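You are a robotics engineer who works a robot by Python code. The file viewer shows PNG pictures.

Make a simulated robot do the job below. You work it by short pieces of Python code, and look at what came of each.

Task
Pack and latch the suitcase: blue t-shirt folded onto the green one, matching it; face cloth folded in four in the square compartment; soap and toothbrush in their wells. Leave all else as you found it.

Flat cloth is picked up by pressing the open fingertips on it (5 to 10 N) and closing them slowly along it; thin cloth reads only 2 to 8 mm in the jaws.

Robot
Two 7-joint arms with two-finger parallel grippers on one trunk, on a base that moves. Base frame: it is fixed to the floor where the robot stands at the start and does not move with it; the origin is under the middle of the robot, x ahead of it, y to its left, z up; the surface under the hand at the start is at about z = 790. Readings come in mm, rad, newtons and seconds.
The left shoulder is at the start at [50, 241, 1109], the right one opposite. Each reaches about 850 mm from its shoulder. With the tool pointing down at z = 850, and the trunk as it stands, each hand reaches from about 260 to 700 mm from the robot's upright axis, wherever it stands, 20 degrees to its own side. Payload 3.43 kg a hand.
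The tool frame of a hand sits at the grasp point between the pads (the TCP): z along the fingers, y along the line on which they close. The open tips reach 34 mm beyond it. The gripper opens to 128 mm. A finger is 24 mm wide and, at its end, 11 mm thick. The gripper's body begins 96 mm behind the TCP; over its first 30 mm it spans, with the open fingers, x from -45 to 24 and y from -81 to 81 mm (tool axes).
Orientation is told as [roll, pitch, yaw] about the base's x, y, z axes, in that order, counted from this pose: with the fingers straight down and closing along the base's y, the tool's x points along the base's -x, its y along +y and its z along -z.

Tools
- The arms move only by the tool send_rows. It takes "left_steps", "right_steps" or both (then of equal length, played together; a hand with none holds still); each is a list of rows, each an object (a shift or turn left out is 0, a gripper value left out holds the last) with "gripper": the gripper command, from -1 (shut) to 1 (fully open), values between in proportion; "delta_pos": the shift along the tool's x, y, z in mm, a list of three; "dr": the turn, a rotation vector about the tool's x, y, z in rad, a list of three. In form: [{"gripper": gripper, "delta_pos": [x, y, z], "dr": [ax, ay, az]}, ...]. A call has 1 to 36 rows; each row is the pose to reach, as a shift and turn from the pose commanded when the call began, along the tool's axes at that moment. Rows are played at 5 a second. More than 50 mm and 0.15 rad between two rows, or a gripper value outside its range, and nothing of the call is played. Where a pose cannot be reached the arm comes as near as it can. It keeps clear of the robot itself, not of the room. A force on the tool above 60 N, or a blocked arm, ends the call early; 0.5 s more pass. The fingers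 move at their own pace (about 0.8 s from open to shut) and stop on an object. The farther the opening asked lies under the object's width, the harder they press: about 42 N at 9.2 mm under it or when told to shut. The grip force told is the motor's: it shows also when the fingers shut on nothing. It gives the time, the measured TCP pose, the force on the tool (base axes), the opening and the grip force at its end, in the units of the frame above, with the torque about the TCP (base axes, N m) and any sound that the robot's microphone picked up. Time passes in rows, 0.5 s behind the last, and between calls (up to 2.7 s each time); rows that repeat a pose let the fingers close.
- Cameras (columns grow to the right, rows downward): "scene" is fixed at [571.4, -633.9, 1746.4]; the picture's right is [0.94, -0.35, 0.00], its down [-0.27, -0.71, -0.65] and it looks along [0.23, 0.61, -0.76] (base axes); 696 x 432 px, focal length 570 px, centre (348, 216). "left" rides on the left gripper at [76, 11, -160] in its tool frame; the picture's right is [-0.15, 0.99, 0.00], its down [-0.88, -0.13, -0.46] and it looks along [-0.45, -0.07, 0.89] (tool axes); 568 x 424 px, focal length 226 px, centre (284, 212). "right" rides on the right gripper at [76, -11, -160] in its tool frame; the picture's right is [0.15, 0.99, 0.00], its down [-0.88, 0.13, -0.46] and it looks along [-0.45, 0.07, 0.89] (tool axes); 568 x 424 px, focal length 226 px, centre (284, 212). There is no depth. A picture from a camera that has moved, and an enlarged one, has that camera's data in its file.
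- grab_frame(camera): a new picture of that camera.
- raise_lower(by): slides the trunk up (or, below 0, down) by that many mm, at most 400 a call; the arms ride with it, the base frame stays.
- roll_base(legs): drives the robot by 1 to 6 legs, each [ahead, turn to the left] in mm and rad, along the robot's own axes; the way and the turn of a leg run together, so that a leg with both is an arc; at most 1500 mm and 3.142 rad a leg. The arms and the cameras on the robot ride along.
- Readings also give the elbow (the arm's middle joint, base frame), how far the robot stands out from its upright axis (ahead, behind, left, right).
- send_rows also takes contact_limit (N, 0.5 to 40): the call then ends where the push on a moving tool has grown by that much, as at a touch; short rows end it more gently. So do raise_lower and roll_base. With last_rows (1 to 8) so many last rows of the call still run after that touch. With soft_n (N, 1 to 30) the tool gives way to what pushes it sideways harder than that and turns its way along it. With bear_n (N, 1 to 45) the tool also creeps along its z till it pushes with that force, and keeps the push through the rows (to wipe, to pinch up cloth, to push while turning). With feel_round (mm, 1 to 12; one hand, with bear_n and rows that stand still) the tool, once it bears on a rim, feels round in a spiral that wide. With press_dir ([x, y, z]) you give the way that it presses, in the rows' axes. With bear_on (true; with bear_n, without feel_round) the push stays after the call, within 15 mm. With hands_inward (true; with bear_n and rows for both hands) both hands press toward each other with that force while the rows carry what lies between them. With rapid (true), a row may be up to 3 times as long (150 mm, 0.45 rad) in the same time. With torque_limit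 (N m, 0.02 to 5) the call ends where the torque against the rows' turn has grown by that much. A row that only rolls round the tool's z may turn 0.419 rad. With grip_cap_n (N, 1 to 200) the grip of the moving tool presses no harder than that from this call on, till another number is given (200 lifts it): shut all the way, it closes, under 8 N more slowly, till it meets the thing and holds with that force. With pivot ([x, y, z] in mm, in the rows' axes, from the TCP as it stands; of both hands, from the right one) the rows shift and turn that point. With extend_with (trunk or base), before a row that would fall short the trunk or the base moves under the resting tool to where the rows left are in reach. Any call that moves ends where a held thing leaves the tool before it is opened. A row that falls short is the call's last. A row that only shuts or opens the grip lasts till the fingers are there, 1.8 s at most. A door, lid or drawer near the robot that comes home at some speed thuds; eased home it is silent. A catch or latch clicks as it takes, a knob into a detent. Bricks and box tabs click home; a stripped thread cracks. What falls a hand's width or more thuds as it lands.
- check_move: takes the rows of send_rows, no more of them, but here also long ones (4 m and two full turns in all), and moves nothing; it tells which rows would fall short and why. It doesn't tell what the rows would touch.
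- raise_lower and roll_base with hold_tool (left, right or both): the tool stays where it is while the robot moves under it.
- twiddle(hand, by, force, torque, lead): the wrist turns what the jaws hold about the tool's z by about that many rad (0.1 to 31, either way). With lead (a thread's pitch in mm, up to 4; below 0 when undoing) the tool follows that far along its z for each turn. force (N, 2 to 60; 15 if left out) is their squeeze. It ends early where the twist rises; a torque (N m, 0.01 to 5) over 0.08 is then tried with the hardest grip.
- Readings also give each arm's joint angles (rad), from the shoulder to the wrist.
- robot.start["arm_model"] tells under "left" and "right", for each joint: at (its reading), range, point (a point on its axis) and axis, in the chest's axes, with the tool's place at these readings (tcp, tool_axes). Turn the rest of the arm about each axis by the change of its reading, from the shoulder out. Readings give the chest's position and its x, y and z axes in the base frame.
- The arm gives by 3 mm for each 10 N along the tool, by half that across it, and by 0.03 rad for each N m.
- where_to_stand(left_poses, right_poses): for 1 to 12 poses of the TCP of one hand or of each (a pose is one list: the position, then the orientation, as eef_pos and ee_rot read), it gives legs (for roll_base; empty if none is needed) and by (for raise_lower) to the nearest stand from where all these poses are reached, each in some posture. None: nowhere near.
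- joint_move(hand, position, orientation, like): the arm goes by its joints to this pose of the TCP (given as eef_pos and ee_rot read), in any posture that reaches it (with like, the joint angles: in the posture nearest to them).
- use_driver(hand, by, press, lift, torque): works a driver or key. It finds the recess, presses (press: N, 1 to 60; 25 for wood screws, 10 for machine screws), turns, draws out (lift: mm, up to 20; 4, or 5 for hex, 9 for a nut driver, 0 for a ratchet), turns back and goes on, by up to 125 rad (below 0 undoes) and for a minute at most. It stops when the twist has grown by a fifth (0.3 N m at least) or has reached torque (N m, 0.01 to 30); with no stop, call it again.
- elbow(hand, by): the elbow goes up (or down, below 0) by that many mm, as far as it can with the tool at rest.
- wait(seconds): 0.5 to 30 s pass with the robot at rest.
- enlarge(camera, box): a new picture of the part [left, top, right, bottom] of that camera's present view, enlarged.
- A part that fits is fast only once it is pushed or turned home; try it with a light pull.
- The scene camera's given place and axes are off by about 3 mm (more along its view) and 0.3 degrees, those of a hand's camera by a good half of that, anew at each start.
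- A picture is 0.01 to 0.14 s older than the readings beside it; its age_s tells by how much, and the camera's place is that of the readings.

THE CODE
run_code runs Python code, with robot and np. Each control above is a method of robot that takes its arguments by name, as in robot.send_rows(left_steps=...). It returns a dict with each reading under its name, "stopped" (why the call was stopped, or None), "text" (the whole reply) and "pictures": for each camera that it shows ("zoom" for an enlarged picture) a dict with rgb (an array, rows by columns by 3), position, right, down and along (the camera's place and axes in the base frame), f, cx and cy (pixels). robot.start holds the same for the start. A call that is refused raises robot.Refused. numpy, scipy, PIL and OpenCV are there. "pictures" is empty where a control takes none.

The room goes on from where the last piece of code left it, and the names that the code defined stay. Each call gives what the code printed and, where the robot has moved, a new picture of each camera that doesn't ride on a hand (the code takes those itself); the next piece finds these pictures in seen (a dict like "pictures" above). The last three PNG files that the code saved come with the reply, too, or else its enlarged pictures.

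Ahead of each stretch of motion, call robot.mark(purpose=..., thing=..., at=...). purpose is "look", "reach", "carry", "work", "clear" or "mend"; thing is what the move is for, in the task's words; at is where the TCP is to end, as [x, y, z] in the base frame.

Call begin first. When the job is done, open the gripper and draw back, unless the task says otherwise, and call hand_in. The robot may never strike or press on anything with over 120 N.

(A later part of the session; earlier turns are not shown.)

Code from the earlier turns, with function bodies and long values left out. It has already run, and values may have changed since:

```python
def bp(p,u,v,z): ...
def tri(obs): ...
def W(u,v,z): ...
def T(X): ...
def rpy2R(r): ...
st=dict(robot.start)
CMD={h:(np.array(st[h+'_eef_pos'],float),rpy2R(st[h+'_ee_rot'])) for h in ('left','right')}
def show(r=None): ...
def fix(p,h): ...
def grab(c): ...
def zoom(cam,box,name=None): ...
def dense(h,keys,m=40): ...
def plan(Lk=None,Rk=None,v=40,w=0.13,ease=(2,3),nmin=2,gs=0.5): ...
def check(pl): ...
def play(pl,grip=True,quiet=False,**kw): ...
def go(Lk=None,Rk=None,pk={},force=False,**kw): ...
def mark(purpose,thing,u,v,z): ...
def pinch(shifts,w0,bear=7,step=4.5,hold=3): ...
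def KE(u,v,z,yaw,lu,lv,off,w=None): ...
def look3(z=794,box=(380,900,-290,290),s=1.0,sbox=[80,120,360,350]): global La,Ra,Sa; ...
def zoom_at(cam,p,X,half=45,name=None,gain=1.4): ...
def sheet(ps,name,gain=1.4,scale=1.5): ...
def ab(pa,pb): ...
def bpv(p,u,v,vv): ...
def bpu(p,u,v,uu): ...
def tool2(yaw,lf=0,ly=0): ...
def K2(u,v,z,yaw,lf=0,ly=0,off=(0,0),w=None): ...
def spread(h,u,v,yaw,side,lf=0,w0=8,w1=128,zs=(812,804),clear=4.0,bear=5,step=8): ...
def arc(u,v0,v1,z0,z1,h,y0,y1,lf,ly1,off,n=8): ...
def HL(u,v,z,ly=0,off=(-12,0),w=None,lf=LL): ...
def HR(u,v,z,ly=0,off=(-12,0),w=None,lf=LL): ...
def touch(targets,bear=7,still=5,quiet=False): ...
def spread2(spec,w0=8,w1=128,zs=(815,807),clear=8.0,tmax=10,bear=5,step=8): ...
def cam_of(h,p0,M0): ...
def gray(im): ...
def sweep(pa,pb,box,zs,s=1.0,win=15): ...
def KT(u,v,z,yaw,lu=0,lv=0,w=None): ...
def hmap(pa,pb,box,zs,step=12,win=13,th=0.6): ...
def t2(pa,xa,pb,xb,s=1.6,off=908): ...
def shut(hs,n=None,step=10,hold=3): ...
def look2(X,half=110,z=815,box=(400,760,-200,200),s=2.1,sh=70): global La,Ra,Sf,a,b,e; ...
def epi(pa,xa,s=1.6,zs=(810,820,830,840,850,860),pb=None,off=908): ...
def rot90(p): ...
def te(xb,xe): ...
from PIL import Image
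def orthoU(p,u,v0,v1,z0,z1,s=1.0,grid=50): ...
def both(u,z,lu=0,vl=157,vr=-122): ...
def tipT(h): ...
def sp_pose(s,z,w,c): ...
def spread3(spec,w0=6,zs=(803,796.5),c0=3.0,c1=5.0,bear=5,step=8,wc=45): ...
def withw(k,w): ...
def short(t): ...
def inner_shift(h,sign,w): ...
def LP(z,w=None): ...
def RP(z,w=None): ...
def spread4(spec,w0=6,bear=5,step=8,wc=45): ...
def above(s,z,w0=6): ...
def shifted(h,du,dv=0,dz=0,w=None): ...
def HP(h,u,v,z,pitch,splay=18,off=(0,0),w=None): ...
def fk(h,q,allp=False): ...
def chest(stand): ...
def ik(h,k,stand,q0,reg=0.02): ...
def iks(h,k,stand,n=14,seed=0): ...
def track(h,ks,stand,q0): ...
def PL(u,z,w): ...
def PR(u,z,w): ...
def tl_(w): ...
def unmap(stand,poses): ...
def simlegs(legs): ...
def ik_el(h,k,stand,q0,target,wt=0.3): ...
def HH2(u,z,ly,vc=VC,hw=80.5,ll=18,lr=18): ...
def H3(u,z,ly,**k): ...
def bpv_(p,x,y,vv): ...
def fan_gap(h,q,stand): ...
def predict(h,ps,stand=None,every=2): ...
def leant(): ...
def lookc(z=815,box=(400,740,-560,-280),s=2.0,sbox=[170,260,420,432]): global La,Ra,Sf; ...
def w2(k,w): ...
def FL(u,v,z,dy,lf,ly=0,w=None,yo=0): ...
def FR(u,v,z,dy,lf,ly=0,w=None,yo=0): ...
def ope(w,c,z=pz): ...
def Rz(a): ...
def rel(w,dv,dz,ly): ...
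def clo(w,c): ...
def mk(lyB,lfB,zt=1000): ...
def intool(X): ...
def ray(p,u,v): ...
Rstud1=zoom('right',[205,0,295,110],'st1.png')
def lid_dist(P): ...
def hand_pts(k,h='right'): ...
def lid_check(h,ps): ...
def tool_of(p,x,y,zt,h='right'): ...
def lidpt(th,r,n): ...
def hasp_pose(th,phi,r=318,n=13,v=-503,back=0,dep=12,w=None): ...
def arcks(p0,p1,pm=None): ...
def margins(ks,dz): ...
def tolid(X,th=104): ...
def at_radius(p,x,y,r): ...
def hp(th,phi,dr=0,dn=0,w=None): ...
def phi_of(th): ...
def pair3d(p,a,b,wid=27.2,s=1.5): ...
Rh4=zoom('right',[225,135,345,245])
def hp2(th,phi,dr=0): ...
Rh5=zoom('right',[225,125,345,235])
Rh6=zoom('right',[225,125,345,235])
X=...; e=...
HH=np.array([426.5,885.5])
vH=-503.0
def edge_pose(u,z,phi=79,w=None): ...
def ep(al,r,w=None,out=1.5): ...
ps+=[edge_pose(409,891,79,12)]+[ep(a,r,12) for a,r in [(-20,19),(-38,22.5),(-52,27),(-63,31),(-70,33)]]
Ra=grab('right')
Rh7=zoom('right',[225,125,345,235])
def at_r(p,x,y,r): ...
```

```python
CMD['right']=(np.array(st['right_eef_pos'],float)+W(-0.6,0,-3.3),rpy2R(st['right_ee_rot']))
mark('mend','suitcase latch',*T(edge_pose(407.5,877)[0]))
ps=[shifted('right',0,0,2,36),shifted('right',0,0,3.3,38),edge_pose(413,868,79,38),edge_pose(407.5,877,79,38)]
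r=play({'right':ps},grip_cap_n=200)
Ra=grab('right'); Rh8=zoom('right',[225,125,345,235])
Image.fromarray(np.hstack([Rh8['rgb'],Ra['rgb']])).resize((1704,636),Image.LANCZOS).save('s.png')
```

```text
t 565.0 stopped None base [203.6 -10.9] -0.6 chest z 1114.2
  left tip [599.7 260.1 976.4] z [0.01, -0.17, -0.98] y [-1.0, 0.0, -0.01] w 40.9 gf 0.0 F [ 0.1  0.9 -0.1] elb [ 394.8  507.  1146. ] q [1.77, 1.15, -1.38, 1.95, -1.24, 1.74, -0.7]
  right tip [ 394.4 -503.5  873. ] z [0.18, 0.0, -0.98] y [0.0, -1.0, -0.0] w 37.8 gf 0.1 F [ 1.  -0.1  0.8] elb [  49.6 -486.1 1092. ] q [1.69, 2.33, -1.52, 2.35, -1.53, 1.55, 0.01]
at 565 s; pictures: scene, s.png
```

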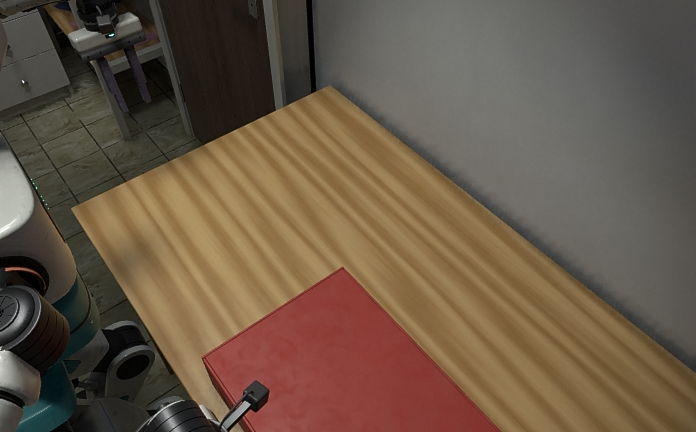

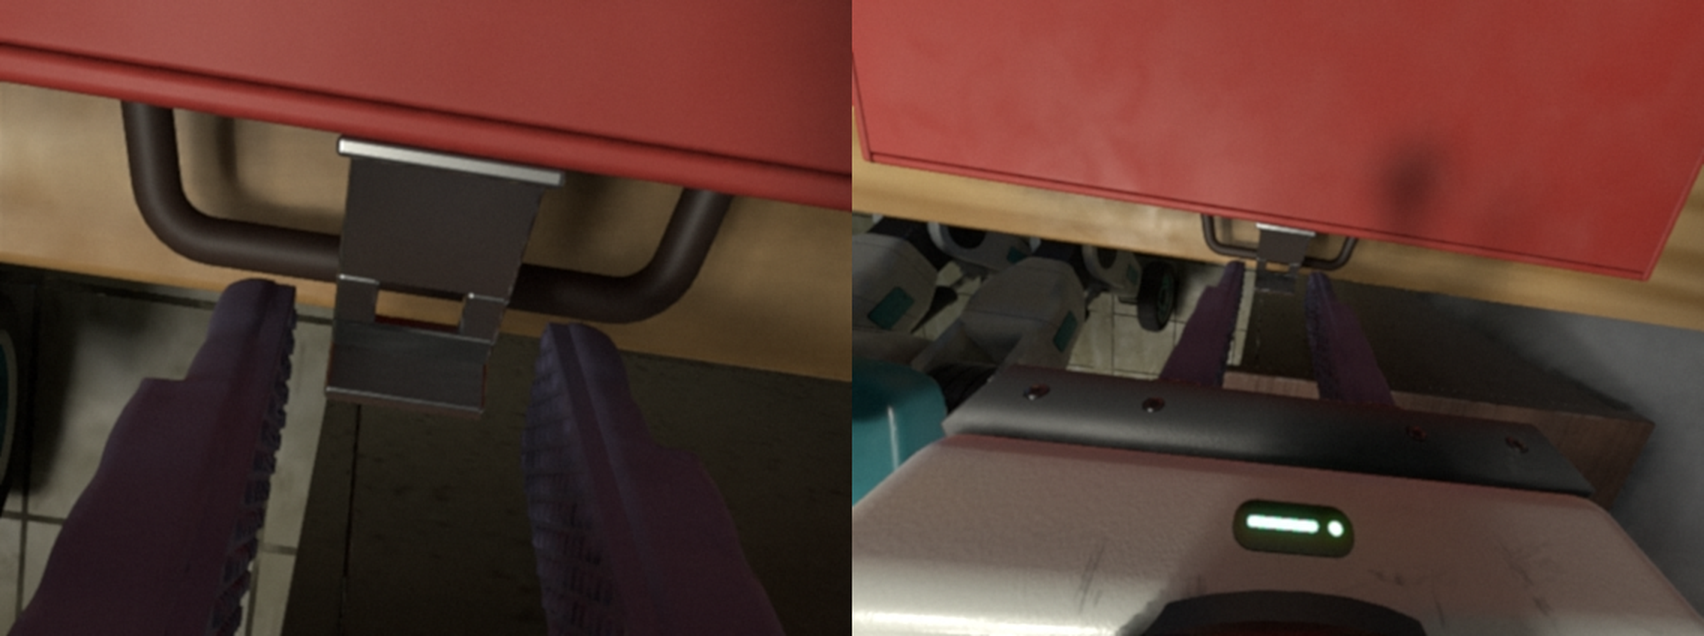

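```python
CMD['right']=(np.array(st['right_eef_pos'],float),rpy2R(st['right_ee_rot']))
mark('work','suitcase latch',*T(ep(-90,38)[0]))
r=play({'right':[shifted('right',0,0,0,12)]},quiet=True); print('w',r['right_gripper_width'])
assert r['right_gripper_width']<16
ps=[edge_pose(407,870,79)]+[ep(a,r_) for a,r_ in [(-52,28),(-60,31),(-67,33),(-73,35),(-78,36.5),(-82,37.5),(-85,38),(-88,38),(-91,38)]]
r=play({'right':[k[:2] for k in ps]},grip=False,contact_limit=9); print(r['text'])
Ra=grab('right'); Rh9=zoom('right',[225,125,345,235])
Image.fromarray(np.hstack([Rh9['rgb'],Ra['rgb']])).resize((1704,636),Image.LANCZOS).save('s.png')
Pm=np.array(st['right_eef_pos']); Mm=rpy2R(st['right_ee_rot']); print('edge',T(Pm+Mm@[12,0,34]))
```

```text
w 11.9
t 568.2 stopped None base [203.6 -10.9] -0.6 chest z 1111.9
  left tip [599.5 260.1 976.4] z [0.01, -0.17, -0.98] y [-1.0, 0.0, -0.01] w 40.9 gf 0.1 F [ 0.1  0.5 -0.7] elb [ 395.8  506.7 1144. ] q [1.77, 1.15, -1.38, 1.95, -1.24, 1.75, -0.7]
  right tip [ 413.2 -503.   845.3] z [0.18, -0.0, -0.98] y [-0.0, -1.0, 0.0] w 11.9 gf 0.1 F [-2.  -1.   0.1] elb [  63.6 -497.9 1091. ] q [1.68, 2.27, -1.62, 2.33, -1.61, 1.46, 0.05]
  > heard: click
t: 568.2
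left_eef_pos: [490.0, 435.6, 1009.9]
left_ee_rot: [-0.007, 0.174, 1.878]
left_ft_force: [-0.1, 0.5, -0.7]
left_moment: [-0.13, -0.04, 0.05]
left_gripper_width: 40.9
left_finger_force: 0.1
left_joint angles: [1.772, 1.15, -1.377, 1.946, -1.236, 1.751, -0.696]
left_elbow: [223.0, 603.0, 1144.0]
right_eef_pos: [540.6, -355.3, 878.7]
right_ee_rot: [0.004, 0.185, -2.833]
right_ft_force: [-1.6, -1.6, 0.1]
right_moment: [0.05, -0.04, 0.0]
right_gripper_width: 11.9
right_finger_force: 0.1
right_joint angles: [1.679, 2.272, -1.625, 2.332, -1.614, 1.456, 0.052]
right_elbow: [212.0, -455.0, 1091.0]
right joints allow a turn about the tool's z of: [2.967, -2.967]
trunk travel left (down, up): [-284.0, 117.0]
robot x, y, heading: [197.3, 51.5, 0.299]
stands out: [460.0, 280.0, 580.0, 560.0]
chest position: [193.9, 53.4, 1111.9]
chest axes: [[0.9548, 0.2973, 0.0001], [-0.2973, 0.9548, 0.0], [-0.0001, -0.0001, 1.0]]
heard: click
stops so far: 1
edge [ 425.  -503.   847.5]
at 568 s; pictures: scene, s.png
```

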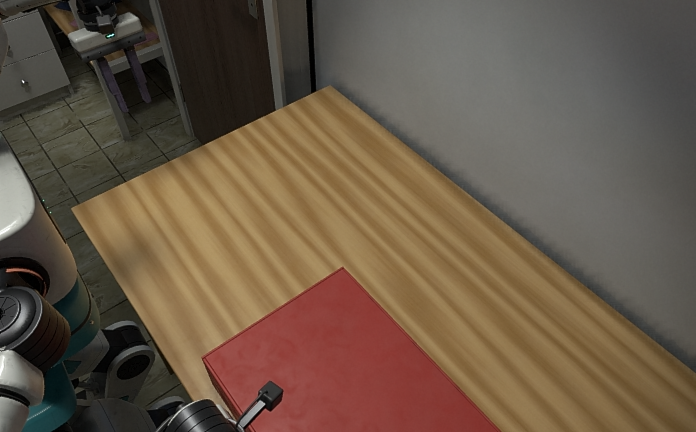

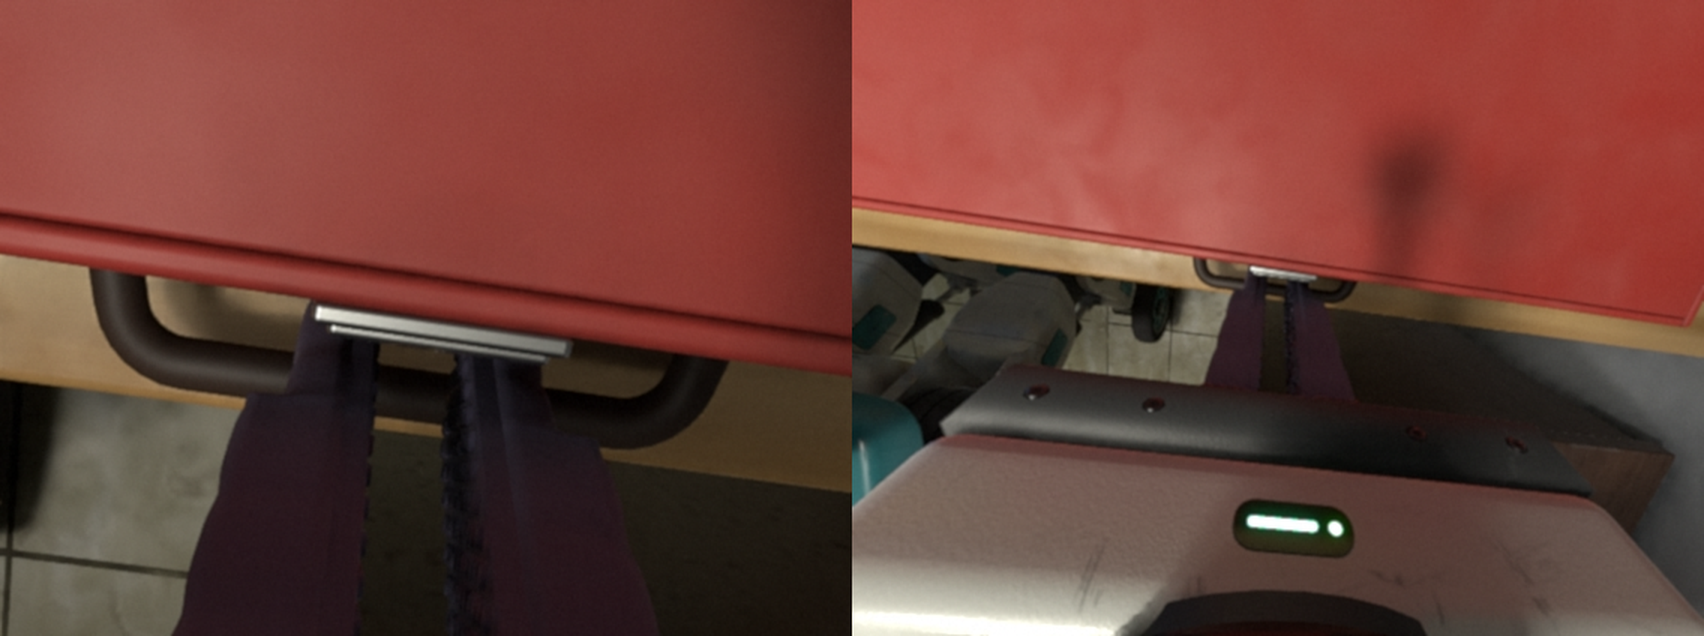

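```python
r=play({'right':[shifted('right',du,0,0)[:2] for du in (1.2,2.4,3.6,3.6)]},grip=False,contact_limit=6)
Pm=np.array(st['right_eef_pos']); Mm=rpy2R(st['right_ee_rot']); print('edge',T(Pm+Mm@[12,0,34]), [l for l in r['text'].split('\n') if 'heard' in l or 'stop' in l])
ks=[K2(402,-503,853,-180,11,0,w=20),K2(385,-500,880,-180,13,0,w=50),K2(372,-490,925,-180,18,0,w=80)]
pl=plan(None,ks,v=25,ease=(1,2)); print(check(pl)); print(margins(pl['right'],0))
```

```text
t 569.1 stopped None base [203.5 -10.9] -0.6 chest z 1111.9
  left tip [599.4 260.1 976.4] z [0.01, -0.17, -0.98] y [-1.0, 0.0, -0.01] w 40.9 gf 0.0 F [ 0.2  0.6 -0.8] elb [ 395.8  506.7 1144. ] q [1.77, 1.15, -1.38, 1.95, -1.24, 1.75, -0.7]
  right tip [ 415.5 -502.7  844.8] z [0.18, -0.0, -0.98] y [-0.0, -1.0, 0.0] w 11.9 gf 0.0 F [-5.1  1.3  0.6] elb [  67.8 -501.3 1092. ] q [1.68, 2.26, -1.63, 2.33, -1.62, 1.46, 0.06]
edge [ 427.3 -502.7  847. ] ['stops so far: 1']
every row is in reach
['[56, -494, 1090] fan102 j4:0.16', '[40, -479, 1087] fan107 j4:0.13', '[28, -467, 1083] fan112 j4:0.11', '[17, -454, 1078] fan117 j2:0.08', '[13, -449, 1075] fan121 j2:0.06', '[11, -446, 1074] fan123 j2:0.05']
at 569 s; pictures: scene
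```

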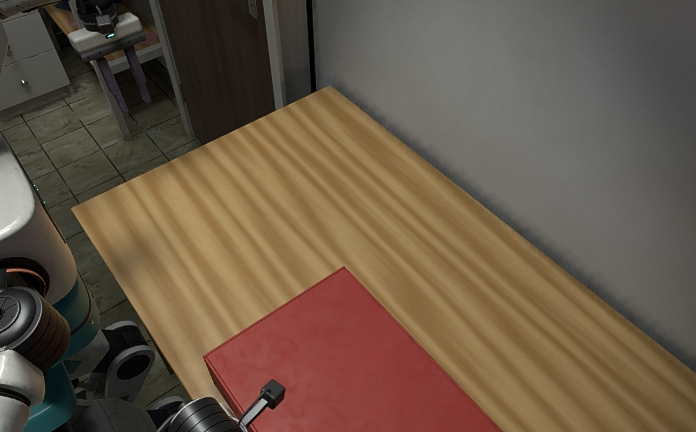

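```python
ks=[K2(402,-503,853,-180,11,0,w=20),K2(385,-503,882,-180,13,0,w=55),K2(376,-503,935,-180,16,0,w=100),K2(374,-503,985,-180,19,0,w=127)]
pl=plan(None,ks,v=28,ease=(1,2)); t_=check(pl); print(t_); print(margins(pl['right'],0)); assert 'every row' in t_
mark('clear','suitcase latch',*T(ks[-1][0]))
play(pl); leant()
Ra=grab('right'); Rh10=zoom_at('right',Ra,W(425,-503,860),22); La=grab('left'); Sa=grab('scene')
Image.fromarray(np.hstack([np.clip(Rh10['rgb']*1.4,0,255).astype(np.uint8),Ra['rgb']])).resize((1704,636),Image.LANCZOS).save('s.png')
Image.fromarray(La['rgb']).save('l.png')
```

```text
every row is in reach
['[55, -493, 1090] fan103 j4:0.16', '[39, -478, 1086] fan107 j4:0.14', '[29, -468, 1084] fan109 j4:0.13', '[25, -464, 1083] fan111 j2:0.12', '[25, -464, 1083] fan111 j2:0.12', '[26, -465, 1085] fan112 j2:0.13', '[28, -467, 1087] fan113 j2:0.14', '[29, -469, 1088] fan113 j2:0.15']
t 571.3 stopped None base [203.6 -10.9] -0.6 chest z 1112.3
  left tip [599.6 260.1 976.3] z [0.01, -0.17, -0.98] y [-1.0, 0.0, -0.01] w 40.9 gf 0.1 F [-0.7 -0.4 -0.4] elb [ 395.8  506.7 1145. ] q [1.77, 1.15, -1.38, 1.95, -1.24, 1.75, -0.7]
  right tip [ 374.  -502.7  985.4] z [0.32, -0.0, -0.95] y [-0.0, -1.0, 0.0] w 126.7 gf 0.0 F [-0.5  0.2  0.4] elb [  31.6 -469.9 1087. ] q [1.73, 2.4, -1.08, 2.3, -1.22, 1.77, -0.04]
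[]
at 571 s; pictures: scene, s.png, l.png
```

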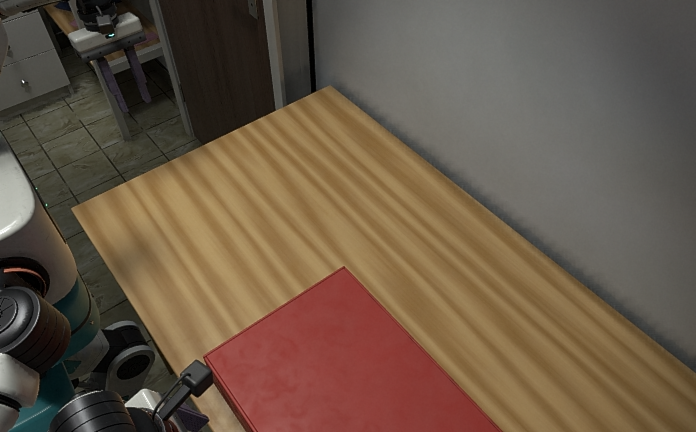

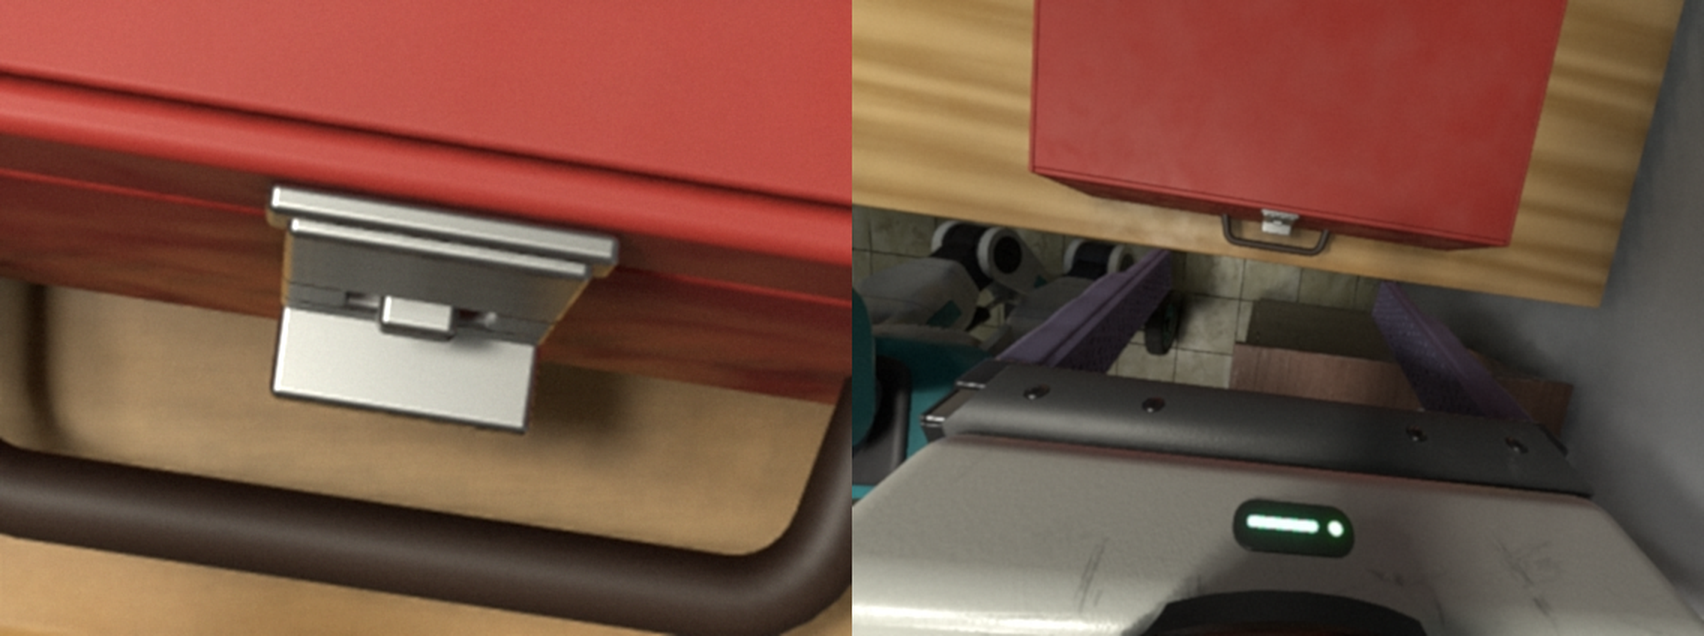

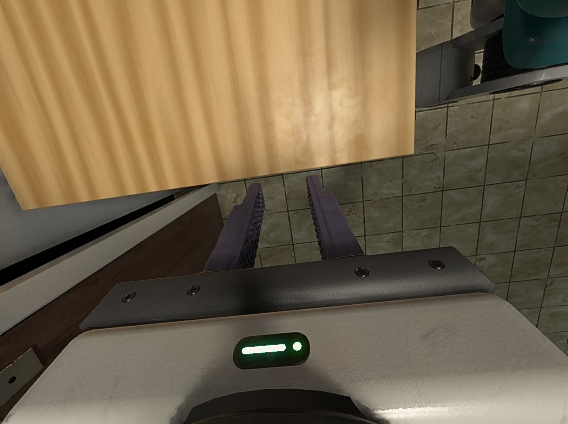

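Request:
hand_in()

```text
Handed in.
```

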